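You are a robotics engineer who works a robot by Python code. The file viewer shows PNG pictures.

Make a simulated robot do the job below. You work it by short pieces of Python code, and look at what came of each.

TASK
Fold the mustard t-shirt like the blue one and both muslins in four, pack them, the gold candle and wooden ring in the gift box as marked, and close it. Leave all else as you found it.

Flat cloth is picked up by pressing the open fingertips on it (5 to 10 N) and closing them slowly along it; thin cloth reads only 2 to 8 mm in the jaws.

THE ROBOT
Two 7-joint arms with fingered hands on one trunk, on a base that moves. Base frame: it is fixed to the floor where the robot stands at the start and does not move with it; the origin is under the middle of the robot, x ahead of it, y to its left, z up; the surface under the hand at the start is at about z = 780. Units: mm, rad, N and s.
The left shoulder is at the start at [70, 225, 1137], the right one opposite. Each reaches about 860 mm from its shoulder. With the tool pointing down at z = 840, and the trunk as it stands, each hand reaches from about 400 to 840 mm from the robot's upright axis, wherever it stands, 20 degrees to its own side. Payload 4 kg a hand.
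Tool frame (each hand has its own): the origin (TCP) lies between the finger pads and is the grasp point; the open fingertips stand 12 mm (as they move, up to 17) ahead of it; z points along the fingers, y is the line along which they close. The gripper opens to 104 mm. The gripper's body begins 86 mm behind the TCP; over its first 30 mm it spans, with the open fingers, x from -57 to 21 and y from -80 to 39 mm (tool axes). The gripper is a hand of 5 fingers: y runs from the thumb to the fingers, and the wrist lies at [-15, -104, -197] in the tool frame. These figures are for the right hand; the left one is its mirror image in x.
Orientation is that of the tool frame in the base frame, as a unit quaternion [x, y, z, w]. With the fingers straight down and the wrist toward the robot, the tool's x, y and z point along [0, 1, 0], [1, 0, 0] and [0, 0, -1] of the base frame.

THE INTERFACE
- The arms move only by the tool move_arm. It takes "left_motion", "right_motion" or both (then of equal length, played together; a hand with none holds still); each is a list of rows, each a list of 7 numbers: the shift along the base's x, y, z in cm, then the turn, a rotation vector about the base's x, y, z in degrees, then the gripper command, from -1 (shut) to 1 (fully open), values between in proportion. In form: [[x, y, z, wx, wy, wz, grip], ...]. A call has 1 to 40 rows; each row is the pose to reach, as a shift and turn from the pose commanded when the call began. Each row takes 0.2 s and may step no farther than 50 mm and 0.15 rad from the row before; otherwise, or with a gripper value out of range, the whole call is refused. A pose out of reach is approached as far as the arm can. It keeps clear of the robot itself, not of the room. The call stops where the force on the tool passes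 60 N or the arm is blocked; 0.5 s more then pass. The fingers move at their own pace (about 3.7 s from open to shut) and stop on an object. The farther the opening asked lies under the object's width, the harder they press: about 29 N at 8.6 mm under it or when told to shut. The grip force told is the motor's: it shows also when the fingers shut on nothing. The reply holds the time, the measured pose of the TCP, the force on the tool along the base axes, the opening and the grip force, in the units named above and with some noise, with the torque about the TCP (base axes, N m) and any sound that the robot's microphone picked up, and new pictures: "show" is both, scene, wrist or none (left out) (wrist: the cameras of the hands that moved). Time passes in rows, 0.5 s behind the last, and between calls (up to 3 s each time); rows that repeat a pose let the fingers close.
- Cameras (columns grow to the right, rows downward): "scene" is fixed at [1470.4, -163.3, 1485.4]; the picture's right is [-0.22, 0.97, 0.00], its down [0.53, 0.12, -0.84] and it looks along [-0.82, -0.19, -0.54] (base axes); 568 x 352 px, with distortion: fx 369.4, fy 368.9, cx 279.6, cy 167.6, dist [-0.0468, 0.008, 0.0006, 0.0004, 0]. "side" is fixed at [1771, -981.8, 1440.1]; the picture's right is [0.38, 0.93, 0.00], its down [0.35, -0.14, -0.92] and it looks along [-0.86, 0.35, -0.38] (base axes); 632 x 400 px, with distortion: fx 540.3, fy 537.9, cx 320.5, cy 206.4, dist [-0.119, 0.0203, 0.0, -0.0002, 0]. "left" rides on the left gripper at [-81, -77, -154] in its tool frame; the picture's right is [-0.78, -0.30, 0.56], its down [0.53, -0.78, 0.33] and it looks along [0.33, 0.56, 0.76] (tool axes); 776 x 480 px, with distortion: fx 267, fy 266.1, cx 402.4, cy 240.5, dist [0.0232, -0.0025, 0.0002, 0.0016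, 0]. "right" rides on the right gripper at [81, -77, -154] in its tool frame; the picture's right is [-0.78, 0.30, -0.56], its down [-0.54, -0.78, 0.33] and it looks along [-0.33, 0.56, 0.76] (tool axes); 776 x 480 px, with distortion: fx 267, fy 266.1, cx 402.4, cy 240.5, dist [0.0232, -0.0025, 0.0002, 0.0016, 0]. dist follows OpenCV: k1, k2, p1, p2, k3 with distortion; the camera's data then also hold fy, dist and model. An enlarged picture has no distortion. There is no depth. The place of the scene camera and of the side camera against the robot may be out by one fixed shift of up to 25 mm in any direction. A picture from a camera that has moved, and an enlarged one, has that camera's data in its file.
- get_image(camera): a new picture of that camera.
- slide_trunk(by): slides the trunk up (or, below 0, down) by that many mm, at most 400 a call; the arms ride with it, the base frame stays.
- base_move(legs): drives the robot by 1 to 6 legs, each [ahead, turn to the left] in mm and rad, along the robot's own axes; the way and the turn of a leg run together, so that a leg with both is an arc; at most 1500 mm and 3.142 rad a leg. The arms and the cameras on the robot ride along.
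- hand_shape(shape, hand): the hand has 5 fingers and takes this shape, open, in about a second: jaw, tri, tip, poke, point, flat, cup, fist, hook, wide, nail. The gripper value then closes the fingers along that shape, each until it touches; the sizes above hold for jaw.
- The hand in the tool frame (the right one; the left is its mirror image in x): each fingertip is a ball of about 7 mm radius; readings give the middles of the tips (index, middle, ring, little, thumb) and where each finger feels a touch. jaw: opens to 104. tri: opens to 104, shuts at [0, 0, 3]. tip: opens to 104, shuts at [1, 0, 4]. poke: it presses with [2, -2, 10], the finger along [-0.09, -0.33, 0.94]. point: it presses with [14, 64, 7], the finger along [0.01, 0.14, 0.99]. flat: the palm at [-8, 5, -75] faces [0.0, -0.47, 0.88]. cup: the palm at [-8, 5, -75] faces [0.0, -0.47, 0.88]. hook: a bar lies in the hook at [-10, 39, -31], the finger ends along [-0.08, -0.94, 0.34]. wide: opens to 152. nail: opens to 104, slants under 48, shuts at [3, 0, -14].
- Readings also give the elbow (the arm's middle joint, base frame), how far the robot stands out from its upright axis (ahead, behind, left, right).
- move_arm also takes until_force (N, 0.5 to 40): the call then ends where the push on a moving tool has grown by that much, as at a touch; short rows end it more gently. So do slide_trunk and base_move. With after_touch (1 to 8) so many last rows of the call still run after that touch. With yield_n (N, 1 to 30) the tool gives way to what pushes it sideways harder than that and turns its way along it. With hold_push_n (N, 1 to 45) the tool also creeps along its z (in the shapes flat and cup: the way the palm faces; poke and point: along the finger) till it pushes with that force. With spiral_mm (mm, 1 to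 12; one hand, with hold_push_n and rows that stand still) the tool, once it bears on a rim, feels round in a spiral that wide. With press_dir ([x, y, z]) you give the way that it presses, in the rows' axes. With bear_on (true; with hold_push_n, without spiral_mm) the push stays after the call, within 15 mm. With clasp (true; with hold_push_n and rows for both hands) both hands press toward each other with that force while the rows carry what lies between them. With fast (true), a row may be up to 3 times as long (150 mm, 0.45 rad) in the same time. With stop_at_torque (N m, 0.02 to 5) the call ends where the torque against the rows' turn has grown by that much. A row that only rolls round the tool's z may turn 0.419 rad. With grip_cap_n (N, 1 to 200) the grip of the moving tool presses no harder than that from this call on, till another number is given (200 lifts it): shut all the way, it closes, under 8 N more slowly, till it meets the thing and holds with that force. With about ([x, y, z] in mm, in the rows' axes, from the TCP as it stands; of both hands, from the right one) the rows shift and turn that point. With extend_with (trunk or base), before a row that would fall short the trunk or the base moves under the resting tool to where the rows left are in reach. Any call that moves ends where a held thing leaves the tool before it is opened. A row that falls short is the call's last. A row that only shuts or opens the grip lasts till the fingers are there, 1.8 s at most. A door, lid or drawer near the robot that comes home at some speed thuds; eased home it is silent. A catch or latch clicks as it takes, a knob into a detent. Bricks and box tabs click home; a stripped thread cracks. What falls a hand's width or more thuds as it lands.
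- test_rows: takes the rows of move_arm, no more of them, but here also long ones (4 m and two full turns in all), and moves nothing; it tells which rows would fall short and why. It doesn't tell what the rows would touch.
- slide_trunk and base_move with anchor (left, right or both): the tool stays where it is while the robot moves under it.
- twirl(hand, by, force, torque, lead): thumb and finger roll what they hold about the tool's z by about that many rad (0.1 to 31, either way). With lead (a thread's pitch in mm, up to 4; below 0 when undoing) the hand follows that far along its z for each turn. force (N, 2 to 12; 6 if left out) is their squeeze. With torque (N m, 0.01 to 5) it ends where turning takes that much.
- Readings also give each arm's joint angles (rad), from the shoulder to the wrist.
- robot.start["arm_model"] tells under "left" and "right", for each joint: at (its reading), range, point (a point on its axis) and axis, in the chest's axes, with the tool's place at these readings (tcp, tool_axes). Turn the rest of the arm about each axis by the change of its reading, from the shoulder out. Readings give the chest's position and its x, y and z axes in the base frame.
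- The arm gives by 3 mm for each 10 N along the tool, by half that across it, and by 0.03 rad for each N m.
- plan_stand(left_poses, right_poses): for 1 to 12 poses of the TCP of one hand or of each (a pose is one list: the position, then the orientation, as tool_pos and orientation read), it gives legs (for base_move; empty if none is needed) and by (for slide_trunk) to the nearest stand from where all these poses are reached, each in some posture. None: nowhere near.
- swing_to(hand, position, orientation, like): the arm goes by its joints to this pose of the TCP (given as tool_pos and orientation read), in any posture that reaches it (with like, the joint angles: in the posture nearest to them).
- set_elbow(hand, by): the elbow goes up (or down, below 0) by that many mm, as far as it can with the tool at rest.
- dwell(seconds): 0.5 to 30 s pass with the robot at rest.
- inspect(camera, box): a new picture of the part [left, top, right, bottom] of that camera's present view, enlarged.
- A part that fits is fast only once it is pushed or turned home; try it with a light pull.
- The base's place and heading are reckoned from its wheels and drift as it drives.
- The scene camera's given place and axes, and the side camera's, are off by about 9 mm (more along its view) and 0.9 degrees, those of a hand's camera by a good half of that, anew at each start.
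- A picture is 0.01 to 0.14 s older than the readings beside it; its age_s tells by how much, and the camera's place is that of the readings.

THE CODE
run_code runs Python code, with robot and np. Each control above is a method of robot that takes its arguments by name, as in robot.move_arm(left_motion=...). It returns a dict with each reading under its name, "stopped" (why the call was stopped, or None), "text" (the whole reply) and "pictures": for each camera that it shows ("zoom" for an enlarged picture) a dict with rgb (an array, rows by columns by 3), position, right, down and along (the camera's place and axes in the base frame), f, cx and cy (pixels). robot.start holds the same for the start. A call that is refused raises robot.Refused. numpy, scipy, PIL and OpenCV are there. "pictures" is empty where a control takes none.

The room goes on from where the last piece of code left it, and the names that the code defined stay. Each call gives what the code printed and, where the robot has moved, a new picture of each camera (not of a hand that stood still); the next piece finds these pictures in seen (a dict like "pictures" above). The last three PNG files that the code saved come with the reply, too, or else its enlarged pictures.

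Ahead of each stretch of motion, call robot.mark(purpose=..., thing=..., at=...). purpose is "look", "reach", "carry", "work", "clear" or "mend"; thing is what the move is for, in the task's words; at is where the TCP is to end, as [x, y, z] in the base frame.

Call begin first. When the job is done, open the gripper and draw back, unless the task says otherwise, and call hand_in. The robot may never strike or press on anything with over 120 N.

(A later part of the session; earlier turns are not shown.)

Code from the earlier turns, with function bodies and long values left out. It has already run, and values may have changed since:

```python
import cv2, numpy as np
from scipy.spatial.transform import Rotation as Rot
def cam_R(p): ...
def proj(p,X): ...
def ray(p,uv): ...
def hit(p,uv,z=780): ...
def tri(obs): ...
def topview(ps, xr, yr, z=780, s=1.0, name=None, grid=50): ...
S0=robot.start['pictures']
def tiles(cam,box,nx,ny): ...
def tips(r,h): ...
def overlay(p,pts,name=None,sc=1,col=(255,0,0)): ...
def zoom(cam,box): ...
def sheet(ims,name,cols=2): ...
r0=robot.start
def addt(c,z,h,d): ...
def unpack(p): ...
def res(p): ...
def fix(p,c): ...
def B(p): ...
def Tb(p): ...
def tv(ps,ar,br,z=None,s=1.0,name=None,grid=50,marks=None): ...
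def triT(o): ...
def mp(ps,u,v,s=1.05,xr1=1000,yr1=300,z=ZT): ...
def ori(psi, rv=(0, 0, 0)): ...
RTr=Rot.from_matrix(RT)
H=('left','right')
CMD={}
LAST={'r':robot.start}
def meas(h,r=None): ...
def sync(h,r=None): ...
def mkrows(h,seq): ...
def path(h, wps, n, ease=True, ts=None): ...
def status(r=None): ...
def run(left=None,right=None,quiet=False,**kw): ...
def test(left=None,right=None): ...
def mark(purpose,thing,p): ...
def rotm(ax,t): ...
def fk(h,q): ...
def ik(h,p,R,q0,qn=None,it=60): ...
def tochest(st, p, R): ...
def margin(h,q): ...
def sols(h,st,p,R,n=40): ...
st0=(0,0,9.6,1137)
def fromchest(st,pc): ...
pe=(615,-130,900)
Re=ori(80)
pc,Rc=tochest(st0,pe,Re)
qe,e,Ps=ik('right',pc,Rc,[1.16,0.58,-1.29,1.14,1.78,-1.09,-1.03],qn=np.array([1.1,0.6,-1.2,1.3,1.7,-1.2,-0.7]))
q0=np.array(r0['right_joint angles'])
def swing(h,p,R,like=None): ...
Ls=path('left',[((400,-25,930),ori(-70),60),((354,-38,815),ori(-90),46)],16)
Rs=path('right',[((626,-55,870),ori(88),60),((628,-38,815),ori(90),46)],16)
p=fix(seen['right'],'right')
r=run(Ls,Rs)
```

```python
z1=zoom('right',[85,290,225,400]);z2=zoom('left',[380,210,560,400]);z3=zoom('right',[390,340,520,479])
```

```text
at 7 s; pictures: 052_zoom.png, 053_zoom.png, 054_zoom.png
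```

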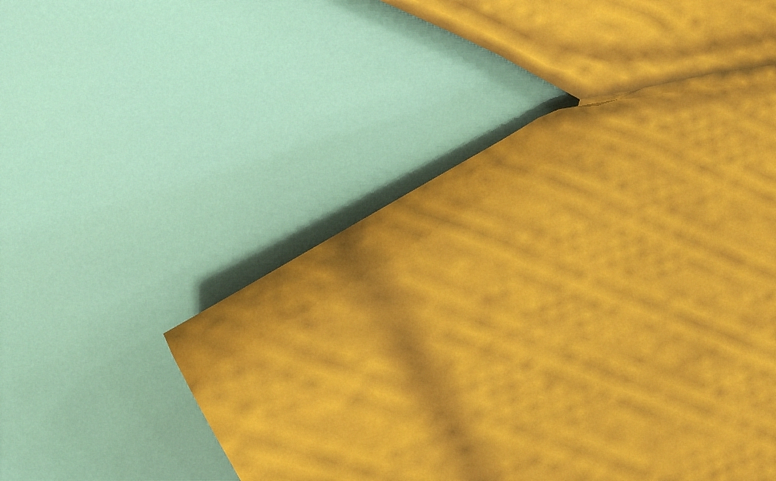

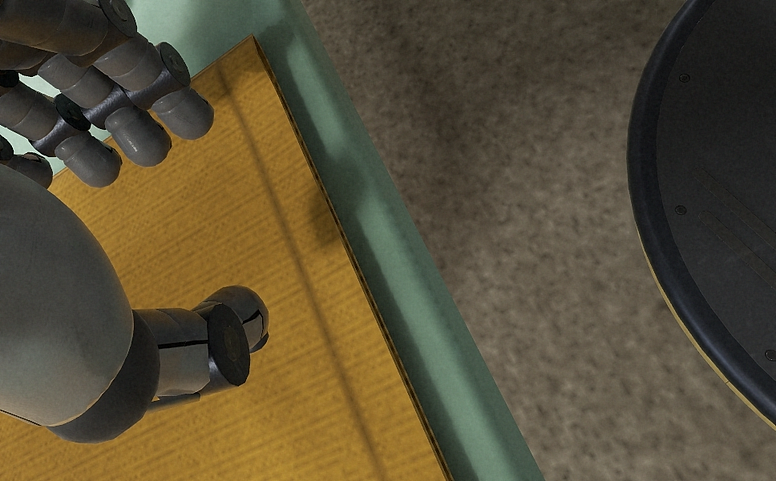

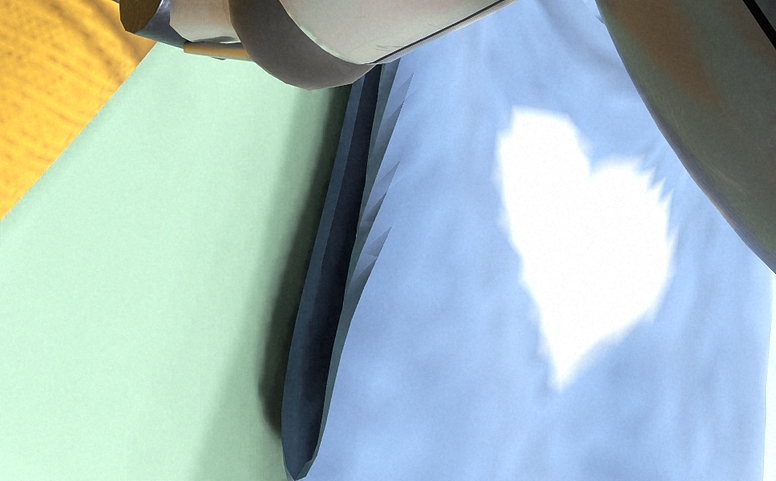

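```python
mark('reach','mustard t-shirt',(628,-38,794))
RL=ori(-90,(-1.5,0,0));RR=ori(90,(1.5,0,0))
print(RL.apply([0,-30,0]),RR.apply([0,-30,0]))
Ls=path('left',[((354,-38,803),RL,46)],3);Rs=path('right',[((628,-38,803),RR,46)],3)
Ls+= [Ls[-1]]*7;Rs+=[Rs[-1]]*7
r=run(Ls,Rs,hold_push_n=8)
print(r['text'])
```

```text
[-1.83697020e-15  2.99897197e+01 -7.85308449e-01] [-1.83697020e-15 -2.99897197e+01 -7.85308449e-01]
t 9.6 stopped: None
left [353.4 -38.3 793.2] y [-0.   -1.    0.02] z [-0.   -0.02 -1.  ] F [-1.6  0.6  6.2] open 47.4 grip 0.0 err [-0.6 -0.3 -9.8] elb [ 308.  373. 1023.]
right [627.5 -37.6 793.8] y [-0.    1.    0.02] z [ 0.    0.02 -1.  ] F [0.2 1.2 8.7] open 46.4 grip 0.1 err [-0.5  0.4 -9.2] elb [ 387. -321. 1002.]
time: 9.6
left_tool_pos: [342.1, -96.7, 793.2]
left_orientation: [0.996, -0.085, -0.001, 0.01]
left_force: [-1.5, 0.9, 6.2]
left_mean force: [-1.36, 0.82, 8.31]
left_moment: [-0.09, -0.15, 0.27]
left_opening: 47.4
left_finger_force: 0.0
left_shape: jaw
left_fingertips: [[-6.1, 30.0, 4.1], [10.5, 30.2, 3.6], [26.6, 31.3, 0.1], [43.2, 33.2, -12.3], [0.0, -31.4, 2.6]]
left_joint angles: [1.208, 0.339, -1.669, 1.904, 1.295, -0.826, -0.192]
left_elbow: [366.0, 316.0, 1023.0]
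right_tool_pos: [612.4, -141.7, 793.8]
right_orientation: [0.083, 0.996, 0.011, 0.001]
right_force: [0.4, 1.1, 8.7]
right_mean force: [0.47, 0.96, 5.36]
right_moment: [-0.41, 0.12, 0.23]
right_opening: 46.4
right_finger_force: 0.1
right_shape: jaw
right_fingertips: [[6.6, 30.4, 4.3], [-10.9, 30.6, 4.0], [-27.1, 31.4, 0.3], [-41.4, 33.2, -12.1], [-0.4, -30.9, 2.8]]
right_joint angles: [1.058, 0.545, -1.089, 1.133, 1.662, -1.173, -1.04]
right_elbow: [328.0, -381.0, 1002.0]
left joints allow a turn about the tool's z of: [2.967, -1.745]
right joints allow a turn about the tool's z of: [3.665, -0.873]
trunk travel left (down, up): [-632.0, 308.0]
robot x, y, heading: [2.1, 2.5, 0.003]
stands out: [680.0, 270.0, 380.0, 460.0]
chest position: [-1.5, 0.4, 1137.0]
chest axes: [[1.0, 0.0, 0.0015], [0.0, 1.0, -0.0004], [-0.0015, 0.0004, 1.0]]
at 10 s; pictures: scene, right, left, side
```

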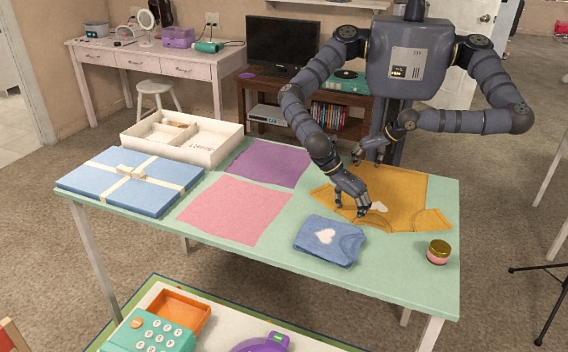

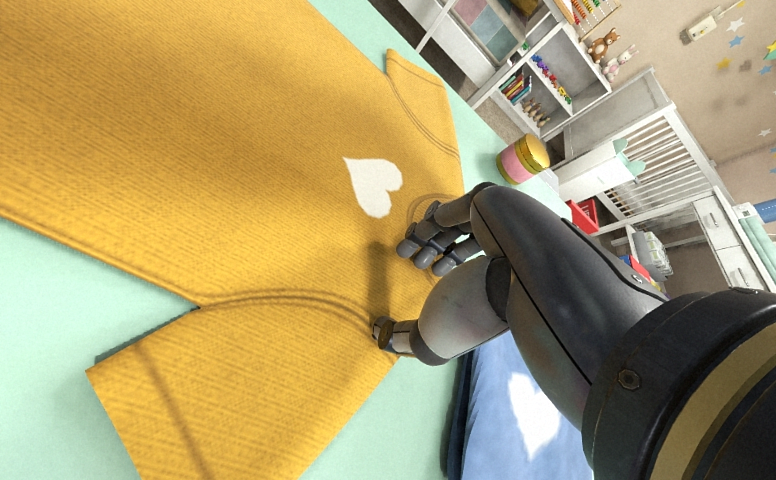

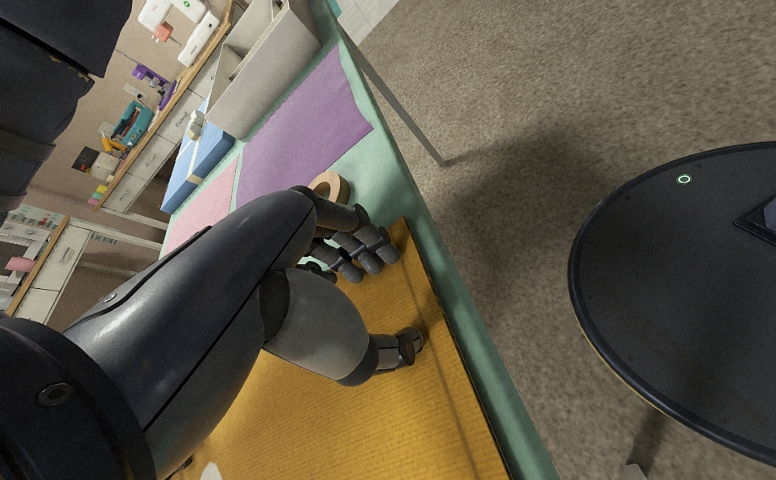

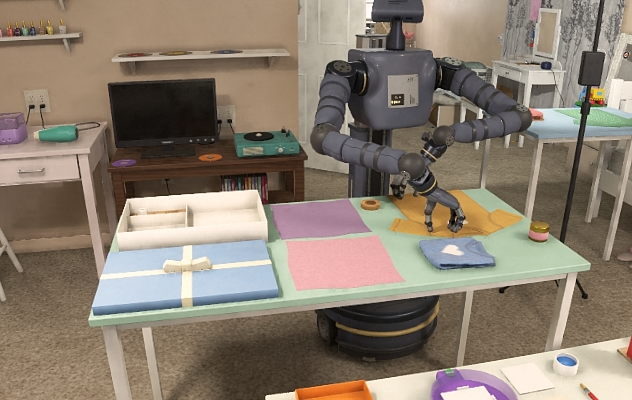

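```python
for h in H: CMD[h][0][2]=792
mark('work','mustard t-shirt',(628,-17,793))
Ls=path('left',[((354,-17,792),None,0)],10,ease=False);Rs=path('right',[((628,-17,792),None,0)],10,ease=False)
Ls+= [Ls[-1]]*3;Rs+=[Rs[-1]]*3
r=run(Ls,Rs,hold_push_n=8)
print(r['text'])
z1=zoom('right',[290,200,500,400]);z2=zoom('left',[290,200,500,400])
```

```text
t 12.7 stopped: None
left [354.4 -18.1 792.6] y [-0.   -1.    0.03] z [ 0.   -0.03 -1.  ] F [ 1.6 -2.1  9.5] open 4.3 grip 29.1 err [ 0.4 -1.1  0.6] elb [ 298.  393. 1024.]
right [627.2 -15.8 793. ] y [-0.    1.    0.03] z [-0.    0.03 -1.  ] F [-1.9  1.3  9.2] open 3.4 grip 29.2 err [-0.8  1.2  1. ] elb [ 392. -306. 1000.]
time: 12.7
left_tool_pos: [346.4, -76.9, 792.6]
left_orientation: [0.996, -0.084, -0.001, 0.017]
left_force: [1.2, -2.3, 9.5]
left_mean force: [-0.99, -1.47, 9.39]
left_moment: [-0.15, 0.13, 0.0]
left_opening: 4.3
left_finger_force: 29.1
left_shape: jaw
left_fingertips: [[-11.1, 7.0, 2.7], [12.1, 10.2, 2.8], [27.3, 6.5, 1.1], [42.7, 7.3, -13.1], [0.2, -0.5, -1.7]]
left_joint angles: [1.203, 0.408, -1.663, 1.934, 1.323, -0.808, -0.244]
left_elbow: [359.0, 338.0, 1024.0]
right_tool_pos: [615.8, -120.2, 793.0]
right_orientation: [0.082, 0.997, 0.016, 0.0]
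right_force: [-1.7, 1.6, 9.2]
right_mean force: [-0.91, 0.93, 8.34]
right_moment: [-0.31, 0.03, 0.07]
right_opening: 3.4
right_finger_force: 29.2
right_shape: jaw
right_fingertips: [[5.4, 9.9, 4.3], [-11.0, 5.9, 1.7], [-27.5, 3.4, 0.3], [-41.9, 6.0, -12.1], [1.3, -0.8, 0.2]]
right_joint angles: [1.061, 0.499, -1.091, 1.112, 1.648, -1.161, -1.021]
right_elbow: [335.0, -367.0, 1000.0]
left joints allow a turn about the tool's z of: [2.967, -1.745]
right joints allow a turn about the tool's z of: [3.491, -0.698]
trunk travel left (down, up): [-632.0, 308.0]
robot x, y, heading: [2.1, 2.5, 0.003]
stands out: [680.0, 270.0, 400.0, 450.0]
chest position: [-1.1, -0.1, 1137.1]
chest axes: [[1.0, 0.0001, 0.0011], [-0.0001, 1.0, 0.0001], [-0.0011, -0.0001, 1.0]]
at 13 s; pictures: scene, right, left, side, 058_zoom.png, 059_zoom.png
```

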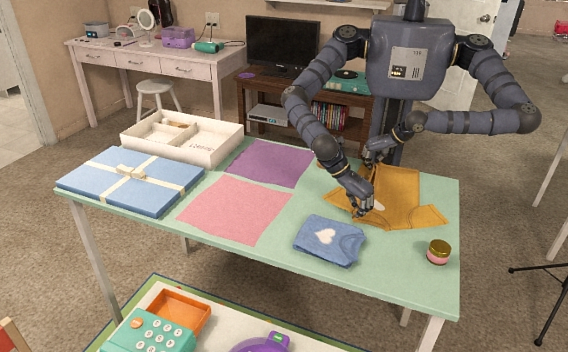

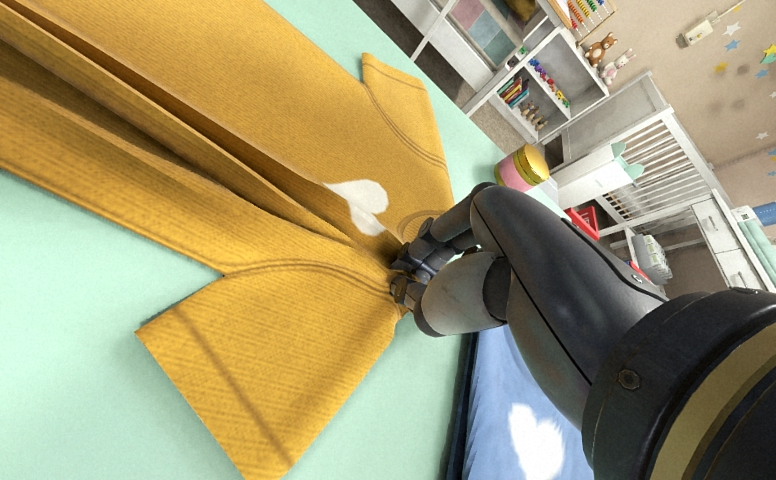

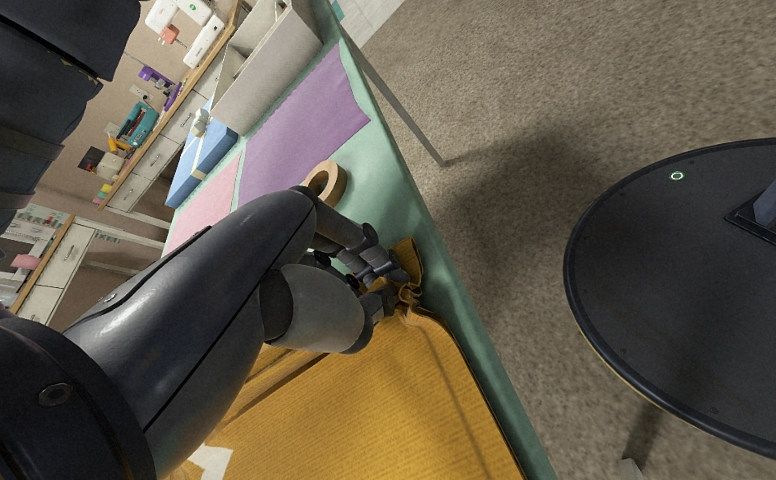

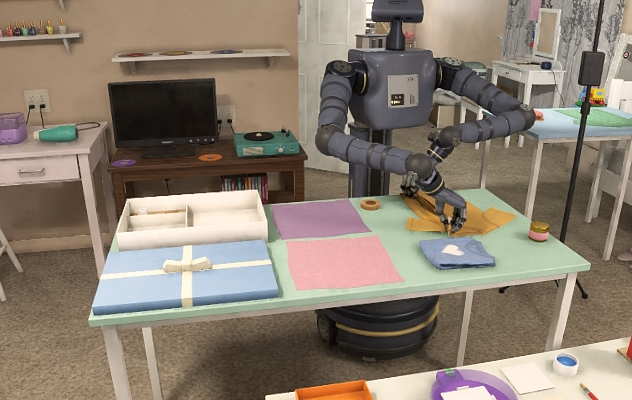

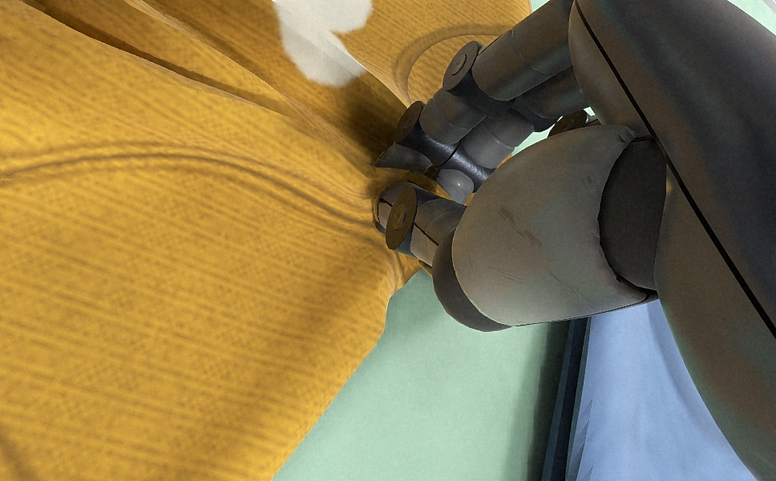

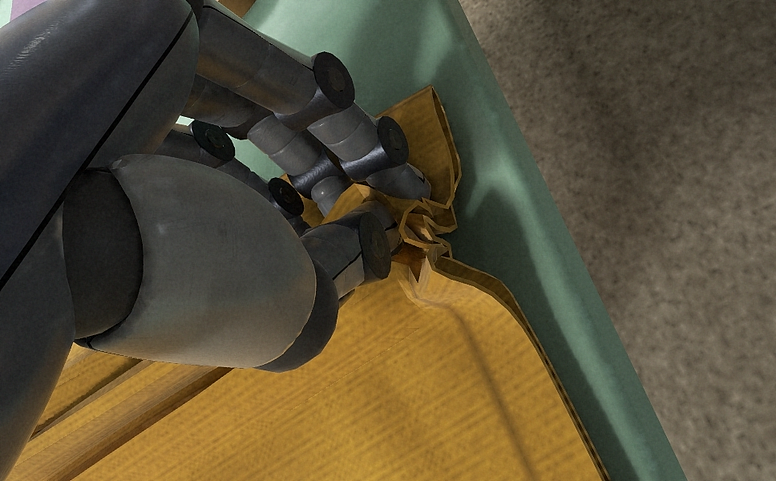

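```python
mark('work','mustard t-shirt',(630,60,935))
Ls=path('left',[((353,-8,820),ori(-90)),((351,60,935),)],10);Rs=path('right',[((629,-8,820),ori(90)),((630,60,935),)],10)
r=run(Ls,Rs)
z1=zoom('scene',[295,110,465,250]);z2=zoom('side',[365,130,545,260])
```

```text
t 15.5 stopped: None
left [350.8  60.6 930.6] y [-0. -1.  0.] z [ 0. -0. -1.] F [ 0.7  1.  -0.3] open 3.4 grip 28.7 err [-0.2  0.6 -4.4] elb [ 270.  459. 1104.]
right [629.9  60.3 932. ] y [-0.  1. -0.] z [-0. -0. -1.] F [-0.8  1.7  1.6] open 1.6 grip 29.3 err [-0.1  0.3 -3. ] elb [ 427. -255. 1067.]
at 16 s; pictures: scene, right, left, side, 062_zoom.png, 063_zoom.png
```

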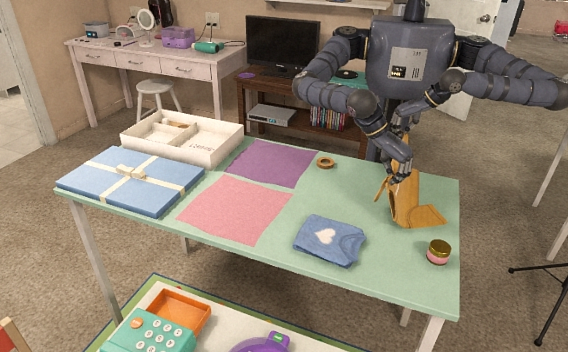

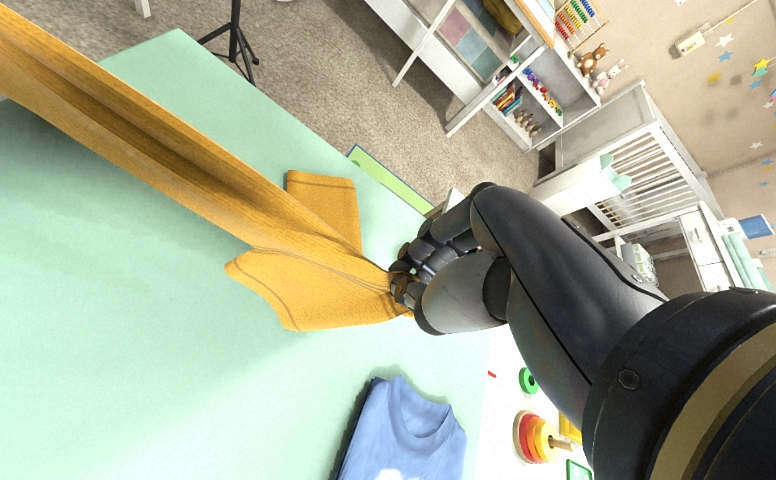

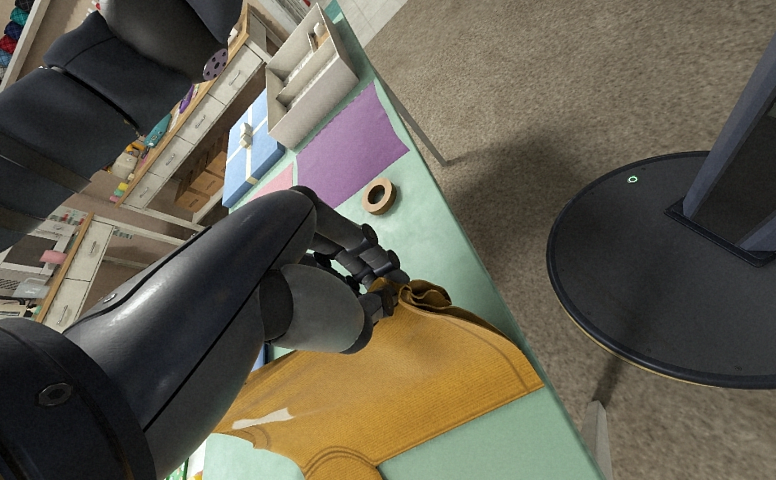

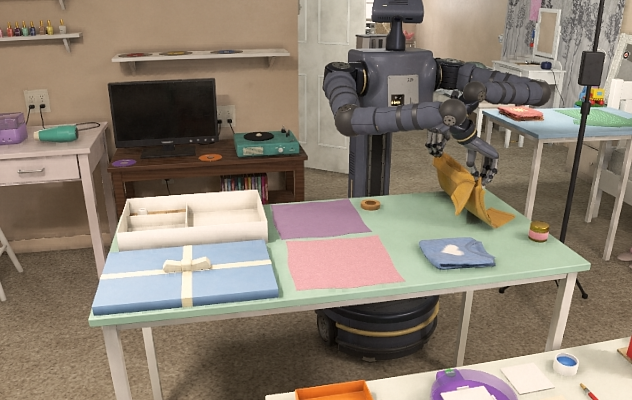

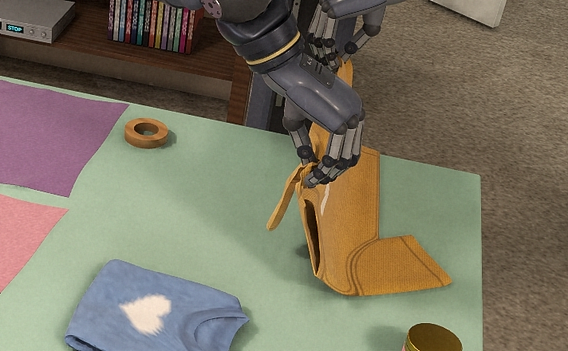

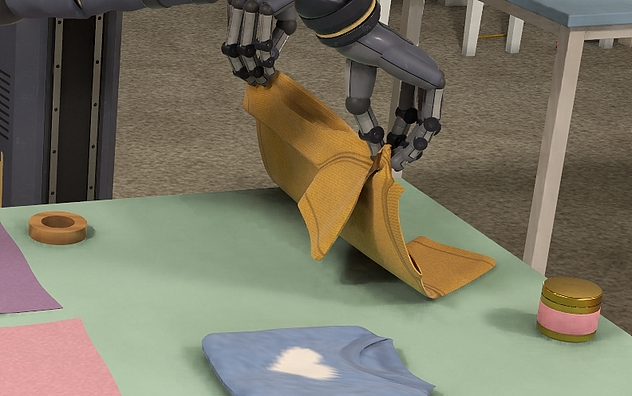

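```python
L1=path('left',[((351,-30,1010),),((351,-150,1066),)],12);R1=path('right',[((630,-30,1010),),((630,-150,1066),)],12)
t=test(L1+[((351,-20,935),ori(-90),0),((351,125,812),ori(-90,(-35,0,0)),0)],R1+[((630,-20,935),ori(90),0),((630,125,806),ori(90,(-10,0,0)),0)])
print(ori(-90,(-35,0,0)).apply([0,0,-100]))
```

```text
every row is in reach
left fingertips at the last pose, as now bent (base frame): [[359.0, 57.0, 809.0], [378.0, 51.0, 811.0], [394.0, 56.0, 809.0], [409.0, 59.0, 821.0], [371.0, 65.0, 809.0]]
right fingertips at the last pose, as now bent (base frame): [[639.0, 29.0, 797.0], [655.0, 22.0, 800.0], [669.0, 17.0, 803.0], [684.0, 17.0, 814.0], [641.0, 18.0, 803.0]]
[ 0.         57.35764364 81.91520443]
at 16 s; pictures: scene, side
```

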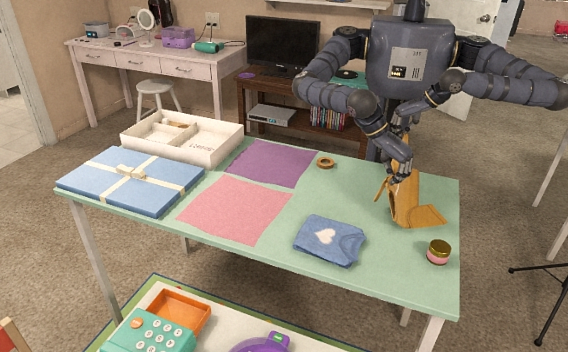

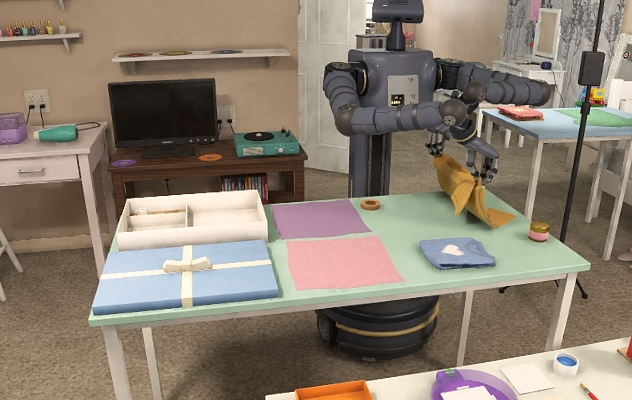

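```python
CMD['left'][0][2]=931;CMD['right'][0][2]=932.5
mark('work','mustard t-shirt',(630,-150,1066))
L1=path('left',[((351,-30,1010),),((351,-150,1066),)],12);R1=path('right',[((630,-30,1010),),((630,-150,1066),)],12)
r=run(L1,R1)
z1=zoom('scene',[260,70,450,250]);z2=zoom('side',[300,80,520,260])
```

```text
t 18.9 stopped: None
left [ 351.2 -150.7 1065.5] y [-0. -1.  0.] z [-0. -0. -1.] F [ 0.5 -0.2 -1.8] open 3.4 grip 28.4 err [ 0.2 -0.7 -0.5] elb [ 355.  258. 1199.]
right [ 630.3 -150.2 1065.2] y [-0.  1.  0.] z [-0.  0. -1.] F [1.2 1.8 1.3] open 1.6 grip 29.3 err [ 0.3 -0.2 -0.8] elb [ 395. -372. 1122.]
at 19 s; pictures: scene, right, left, side, 068_zoom.png, 069_zoom.png
```

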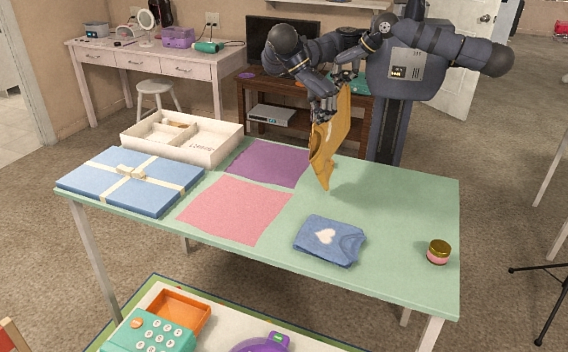

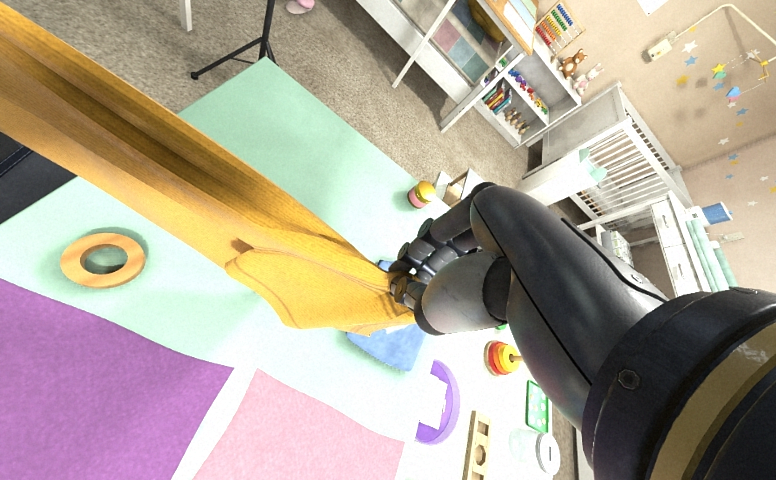

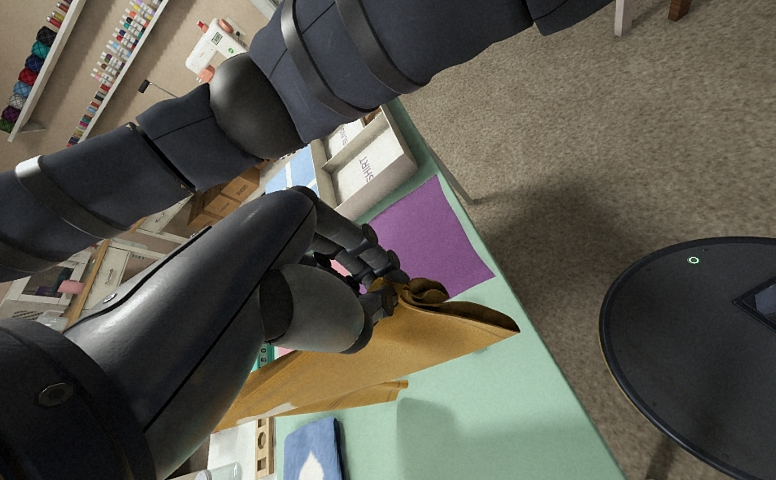

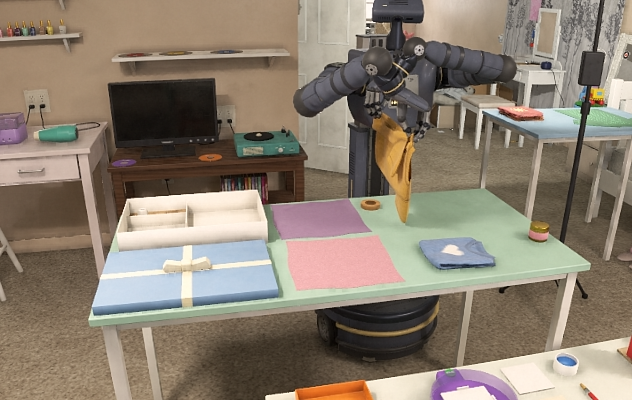

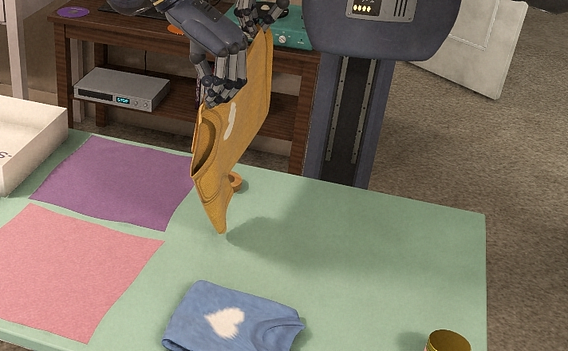

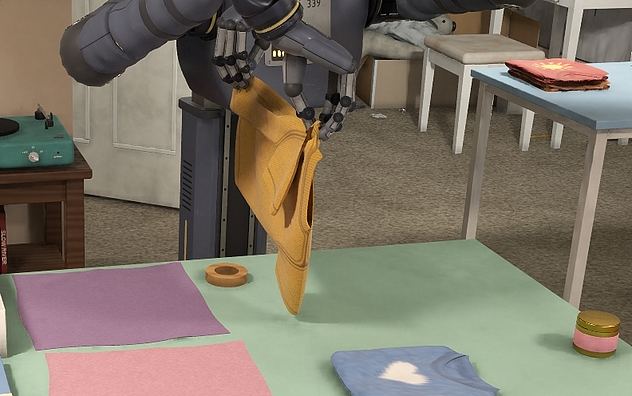

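```python
def zf(cam,box): return fix(zoom(cam,box),cam)
z1f=fix(z1,'scene');z2f=fix(z2,'side')
print(triT([(z1f,(221,234)),(z2f,(296,314))]))
print(triT([(fix(seen['left'],'left'),(521,331)),(z1f,(268,110))]))
```

```text
(array([ 578.3, -135.6,  798.2]), [array([0.1, 0.5]), array([-0.3, -0.5])])
(array([ 315.5, -126.5,  902.9]), [array([-3.7, -5. ]), array([3. , 0.8])])
at 19 s; pictures: none, as the robot has not moved
```

```python
mark('work','mustard t-shirt',(630,125,806))
ts=[1,2.2,3.4,5,6.6]
L1=path('left',[((351,-183,1061),),((351,-135,1040),),((351,-60,980),),((351,40,890),ori(-90,(-15,0,0))),((351,125,812),ori(-90,(-35,0,0)))],24,ts=ts)
R1=path('right',[((630,-183,1061),),((630,-135,1040),),((630,-60,980),),((630,40,890),),((630,122,808),ori(90,(-10,0,0)))],24,ts=ts)
r=run(L1,R1)
z1=zoom('scene',[295,130,465,250]);z2=zoom('side',[365,140,545,260])
```

```text
t 24.5 stopped: None
left [351.  125.  812.2] y [ 0.   -0.82  0.57] z [-0.   -0.57 -0.82] F [ 2.1 -0.9 -0.4] open 3.2 grip 29.2 err [-0.  -0.   0.2] elb [134. 514. 995.]
right [630.3 121.9 807.2] y [-0.    0.98 -0.17] z [ 0.   -0.17 -0.98] F [0.5 1.3 2.1] open 1.6 grip 28.8 err [ 0.3 -0.1 -0.8] elb [ 417. -157. 1037.]
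at 24 s; pictures: scene, right, left, side, 072_zoom.png, 073_zoom.png
```

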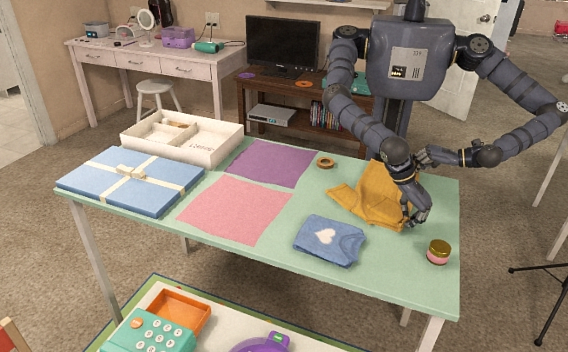

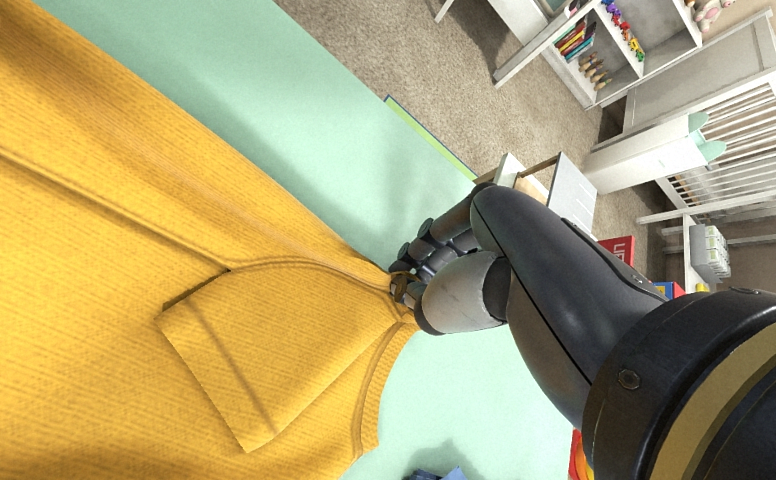

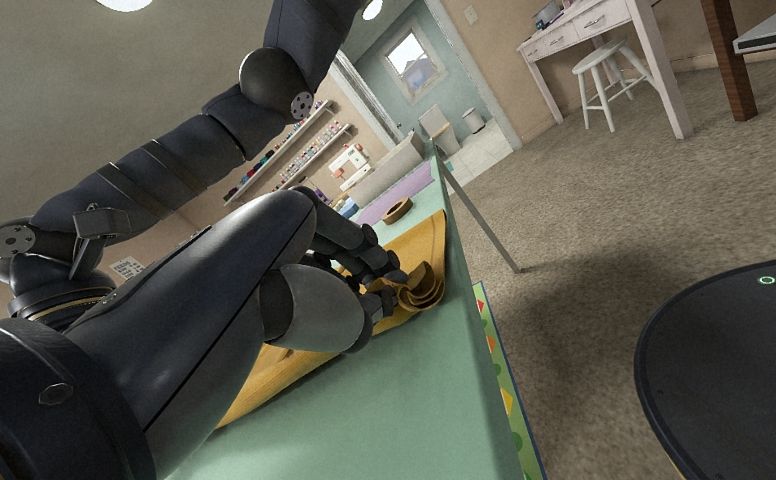

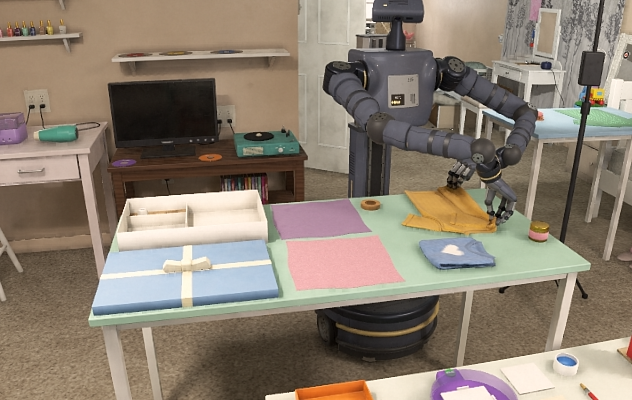

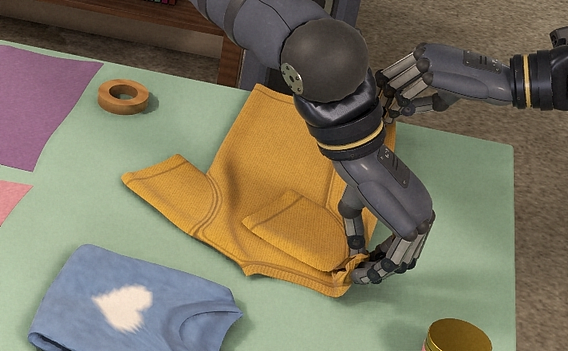

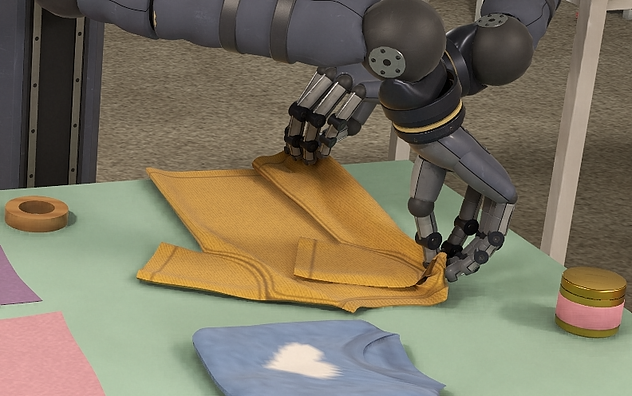

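```python
def look(ar,br,z=787,s=2,cams=('scene',),names=('a.png','b.png','c.png'),marks=None,zmax=None):
    out=[]
    for c,nm in zip(cams,names):
        if c in('scene','side'): p=fix(S0[c],c)
        else: p=fix(robot.get_image(camera=c)['pictures'][c],c)
        cs=B([[a,b,z] for a in ar for b in br])
        uv=proj(p,cs);h,w=p['rgb'].shape[:2]
        l,t=np.maximum(uv.min(0)-3,0);r_,b_=np.minimum(uv.max(0)+3,[w-1,h-1])
        if c in('scene','side'):
            nx=int(np.ceil((r_-l)/120));ny=int(np.ceil((b_-t)/75))
            ps=[]
            for i in range(nx):
                for j in range(ny):
                    bx=[max(l+(r_-l)*i/nx-3,0),max(t+(b_-t)*j/ny-3,0),min(l+(r_-l)*(i+1)/nx+3,w),min(t+(b_-t)*(j+1)/ny+3,h)]
                    ps.append(zf(c,bx))
        else: ps=[p]
        out.append(ps);tv(ps,ar,br,z=z,s=s,name=nm,marks=marks)
    return out
_=look((290,740),(-230,270),cams=('scene','side'))
```

```text
at 24 s; pictures: a.png, b.png
```

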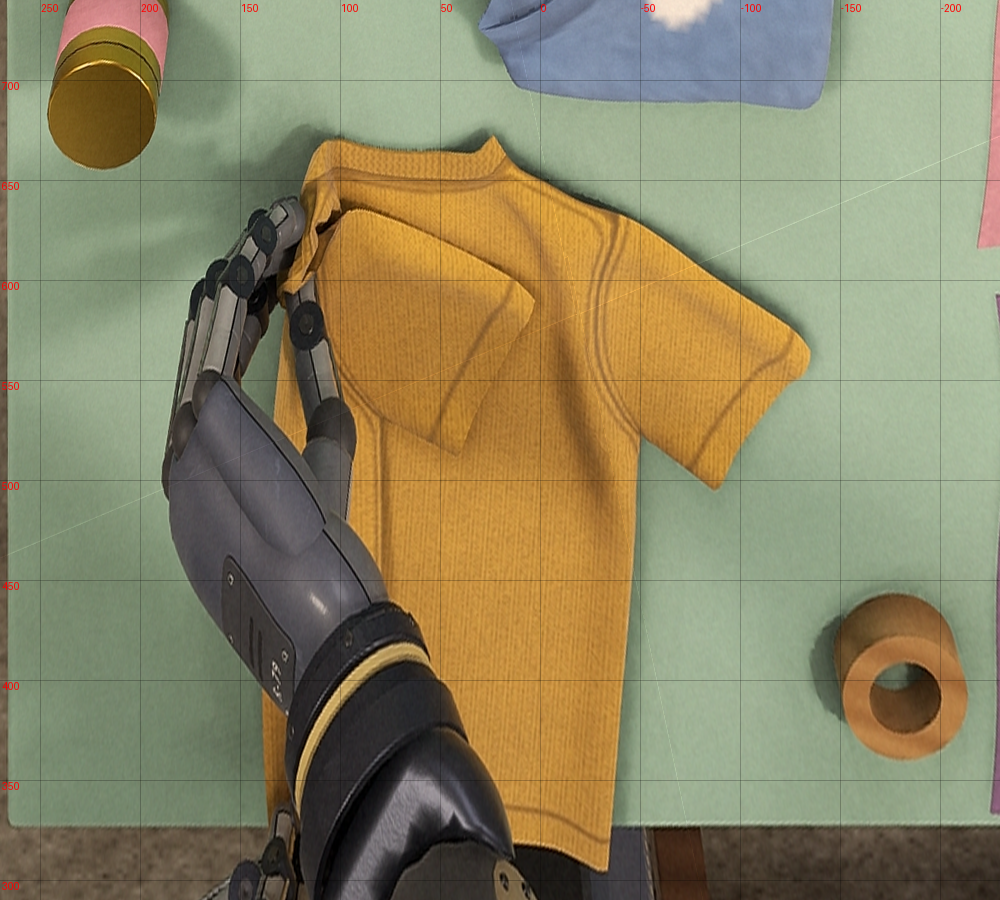

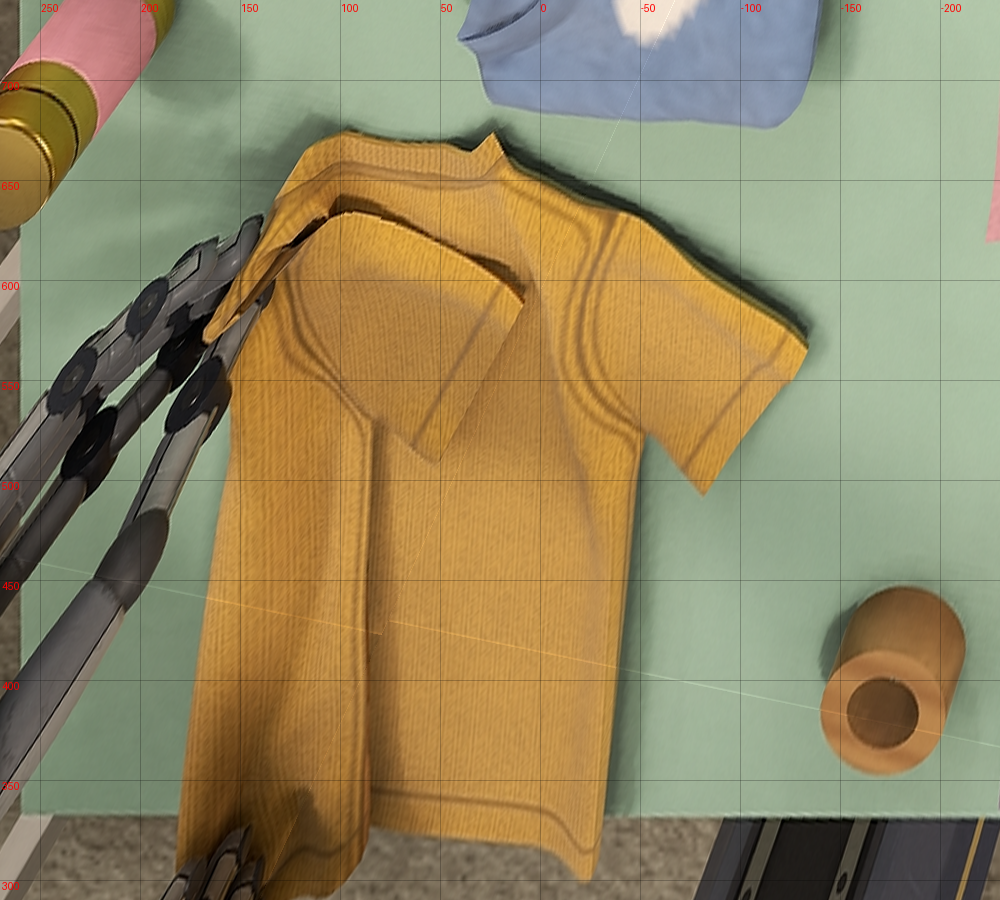

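```python
mark('work','mustard t-shirt',(642,138,803))
L1=path('left',[((364,138,809),)],4);R1=path('right',[((642,140,803),ori(90,(-3,0,0)))],4)
L1+=[(L1[-1][0],L1[-1][1],o) for o in (6,12,18,24,30,34,34)]
R1+=[(R1[-1][0],R1[-1][1],o) for o in (6,12,18,24,30,34,34)]
r=run(L1,R1)
z1=zoom('right',[290,200,500,400]);z2=zoom('left',[290,200,500,400]);z3=zoom('side',[400,160,530,245])
```

```text
t 28.1 stopped: None
left [364.  137.8 808.7] y [ 0.   -0.82  0.57] z [-0.   -0.57 -0.82] F [ 1.1  0.4 -0.5] open 33.8 grip 0.0 err [ 0.  -0.2 -0.3] elb [137. 512. 994.]
right [642.3 139.9 802.2] y [ 0.    1.   -0.05] z [ 0.   -0.05 -1.  ] F [0.1 0.2 0.3] open 33.9 grip 0.1 err [ 0.3 -0.1 -0.8] elb [ 413. -144. 1032.]
at 28 s; pictures: scene, right, left, side, 084_zoom.png, 085_zoom.png, 086_zoom.png
```

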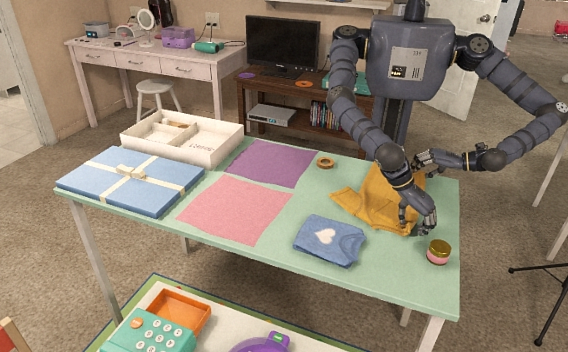

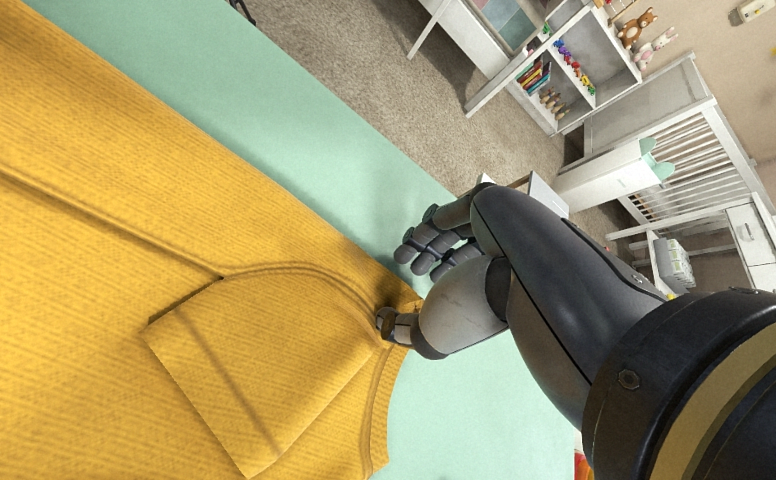

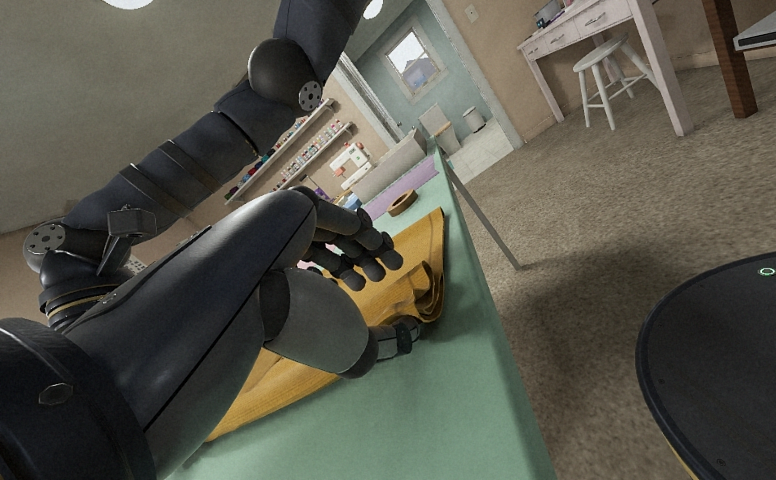

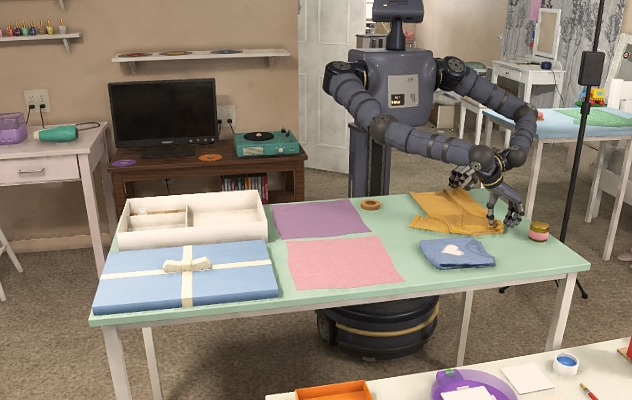

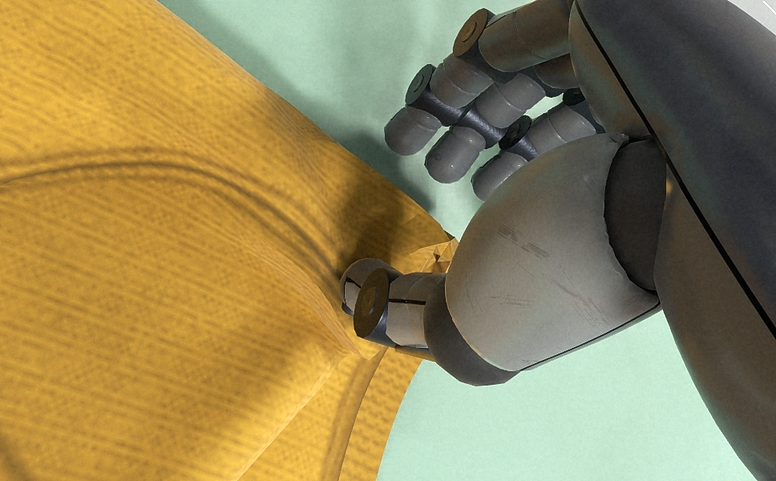

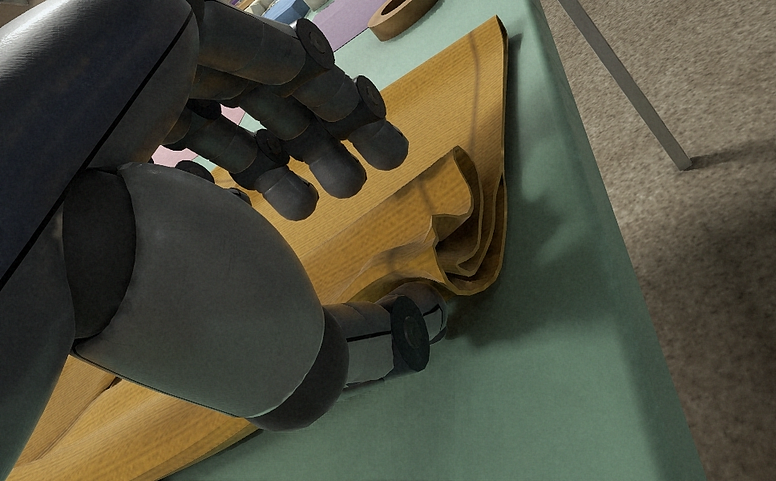

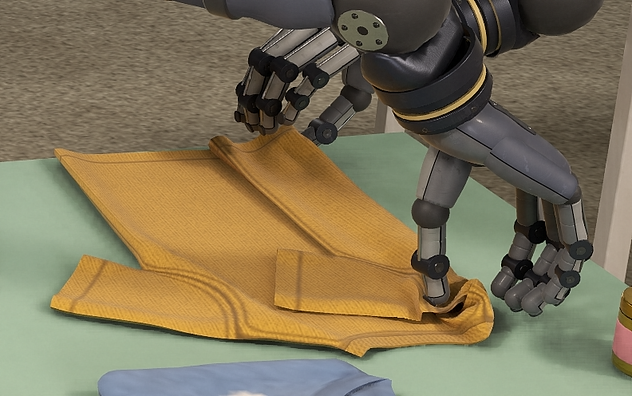

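```python
mark('reach','mustard t-shirt',(580,-90,890))
L1=path('left',[((364,150,850),ori(-90,(-25,0,0))),((362,90,890),ori(-90,(-10,0,0))),((358,-10,890),ori(-90))],13,ts=[1,2,3.3])
R1=path('right',[((640,138,850),),((620,50,890),ori(90)),((585,-90,890),ori(90))],13,ts=[1,2,3.3])
r=run(L1,R1)
_=look((290,740),(-230,270),cams=('scene','side','right'))
```

```text
t 31.2 stopped: None
left [357.9 -10.4 889.3] y [-0. -1. -0.] z [ 0.  0. -1.] F [ 0.8 -0.7 -0.7] open 33.9 grip 0.0 err [-0.1 -0.4 -0.7] elb [ 315.  399. 1099.]
right [585.2 -90.  889.7] y [0. 1. 0.] z [-0.  0. -1.] F [2.6 3.  2.4] open 33.9 grip 0.0 err [ 0.2  0.  -0.3] elb [ 364. -392. 1039.]
at 31 s; pictures: scene, right, left, side, a.png, b.png, c.png
```

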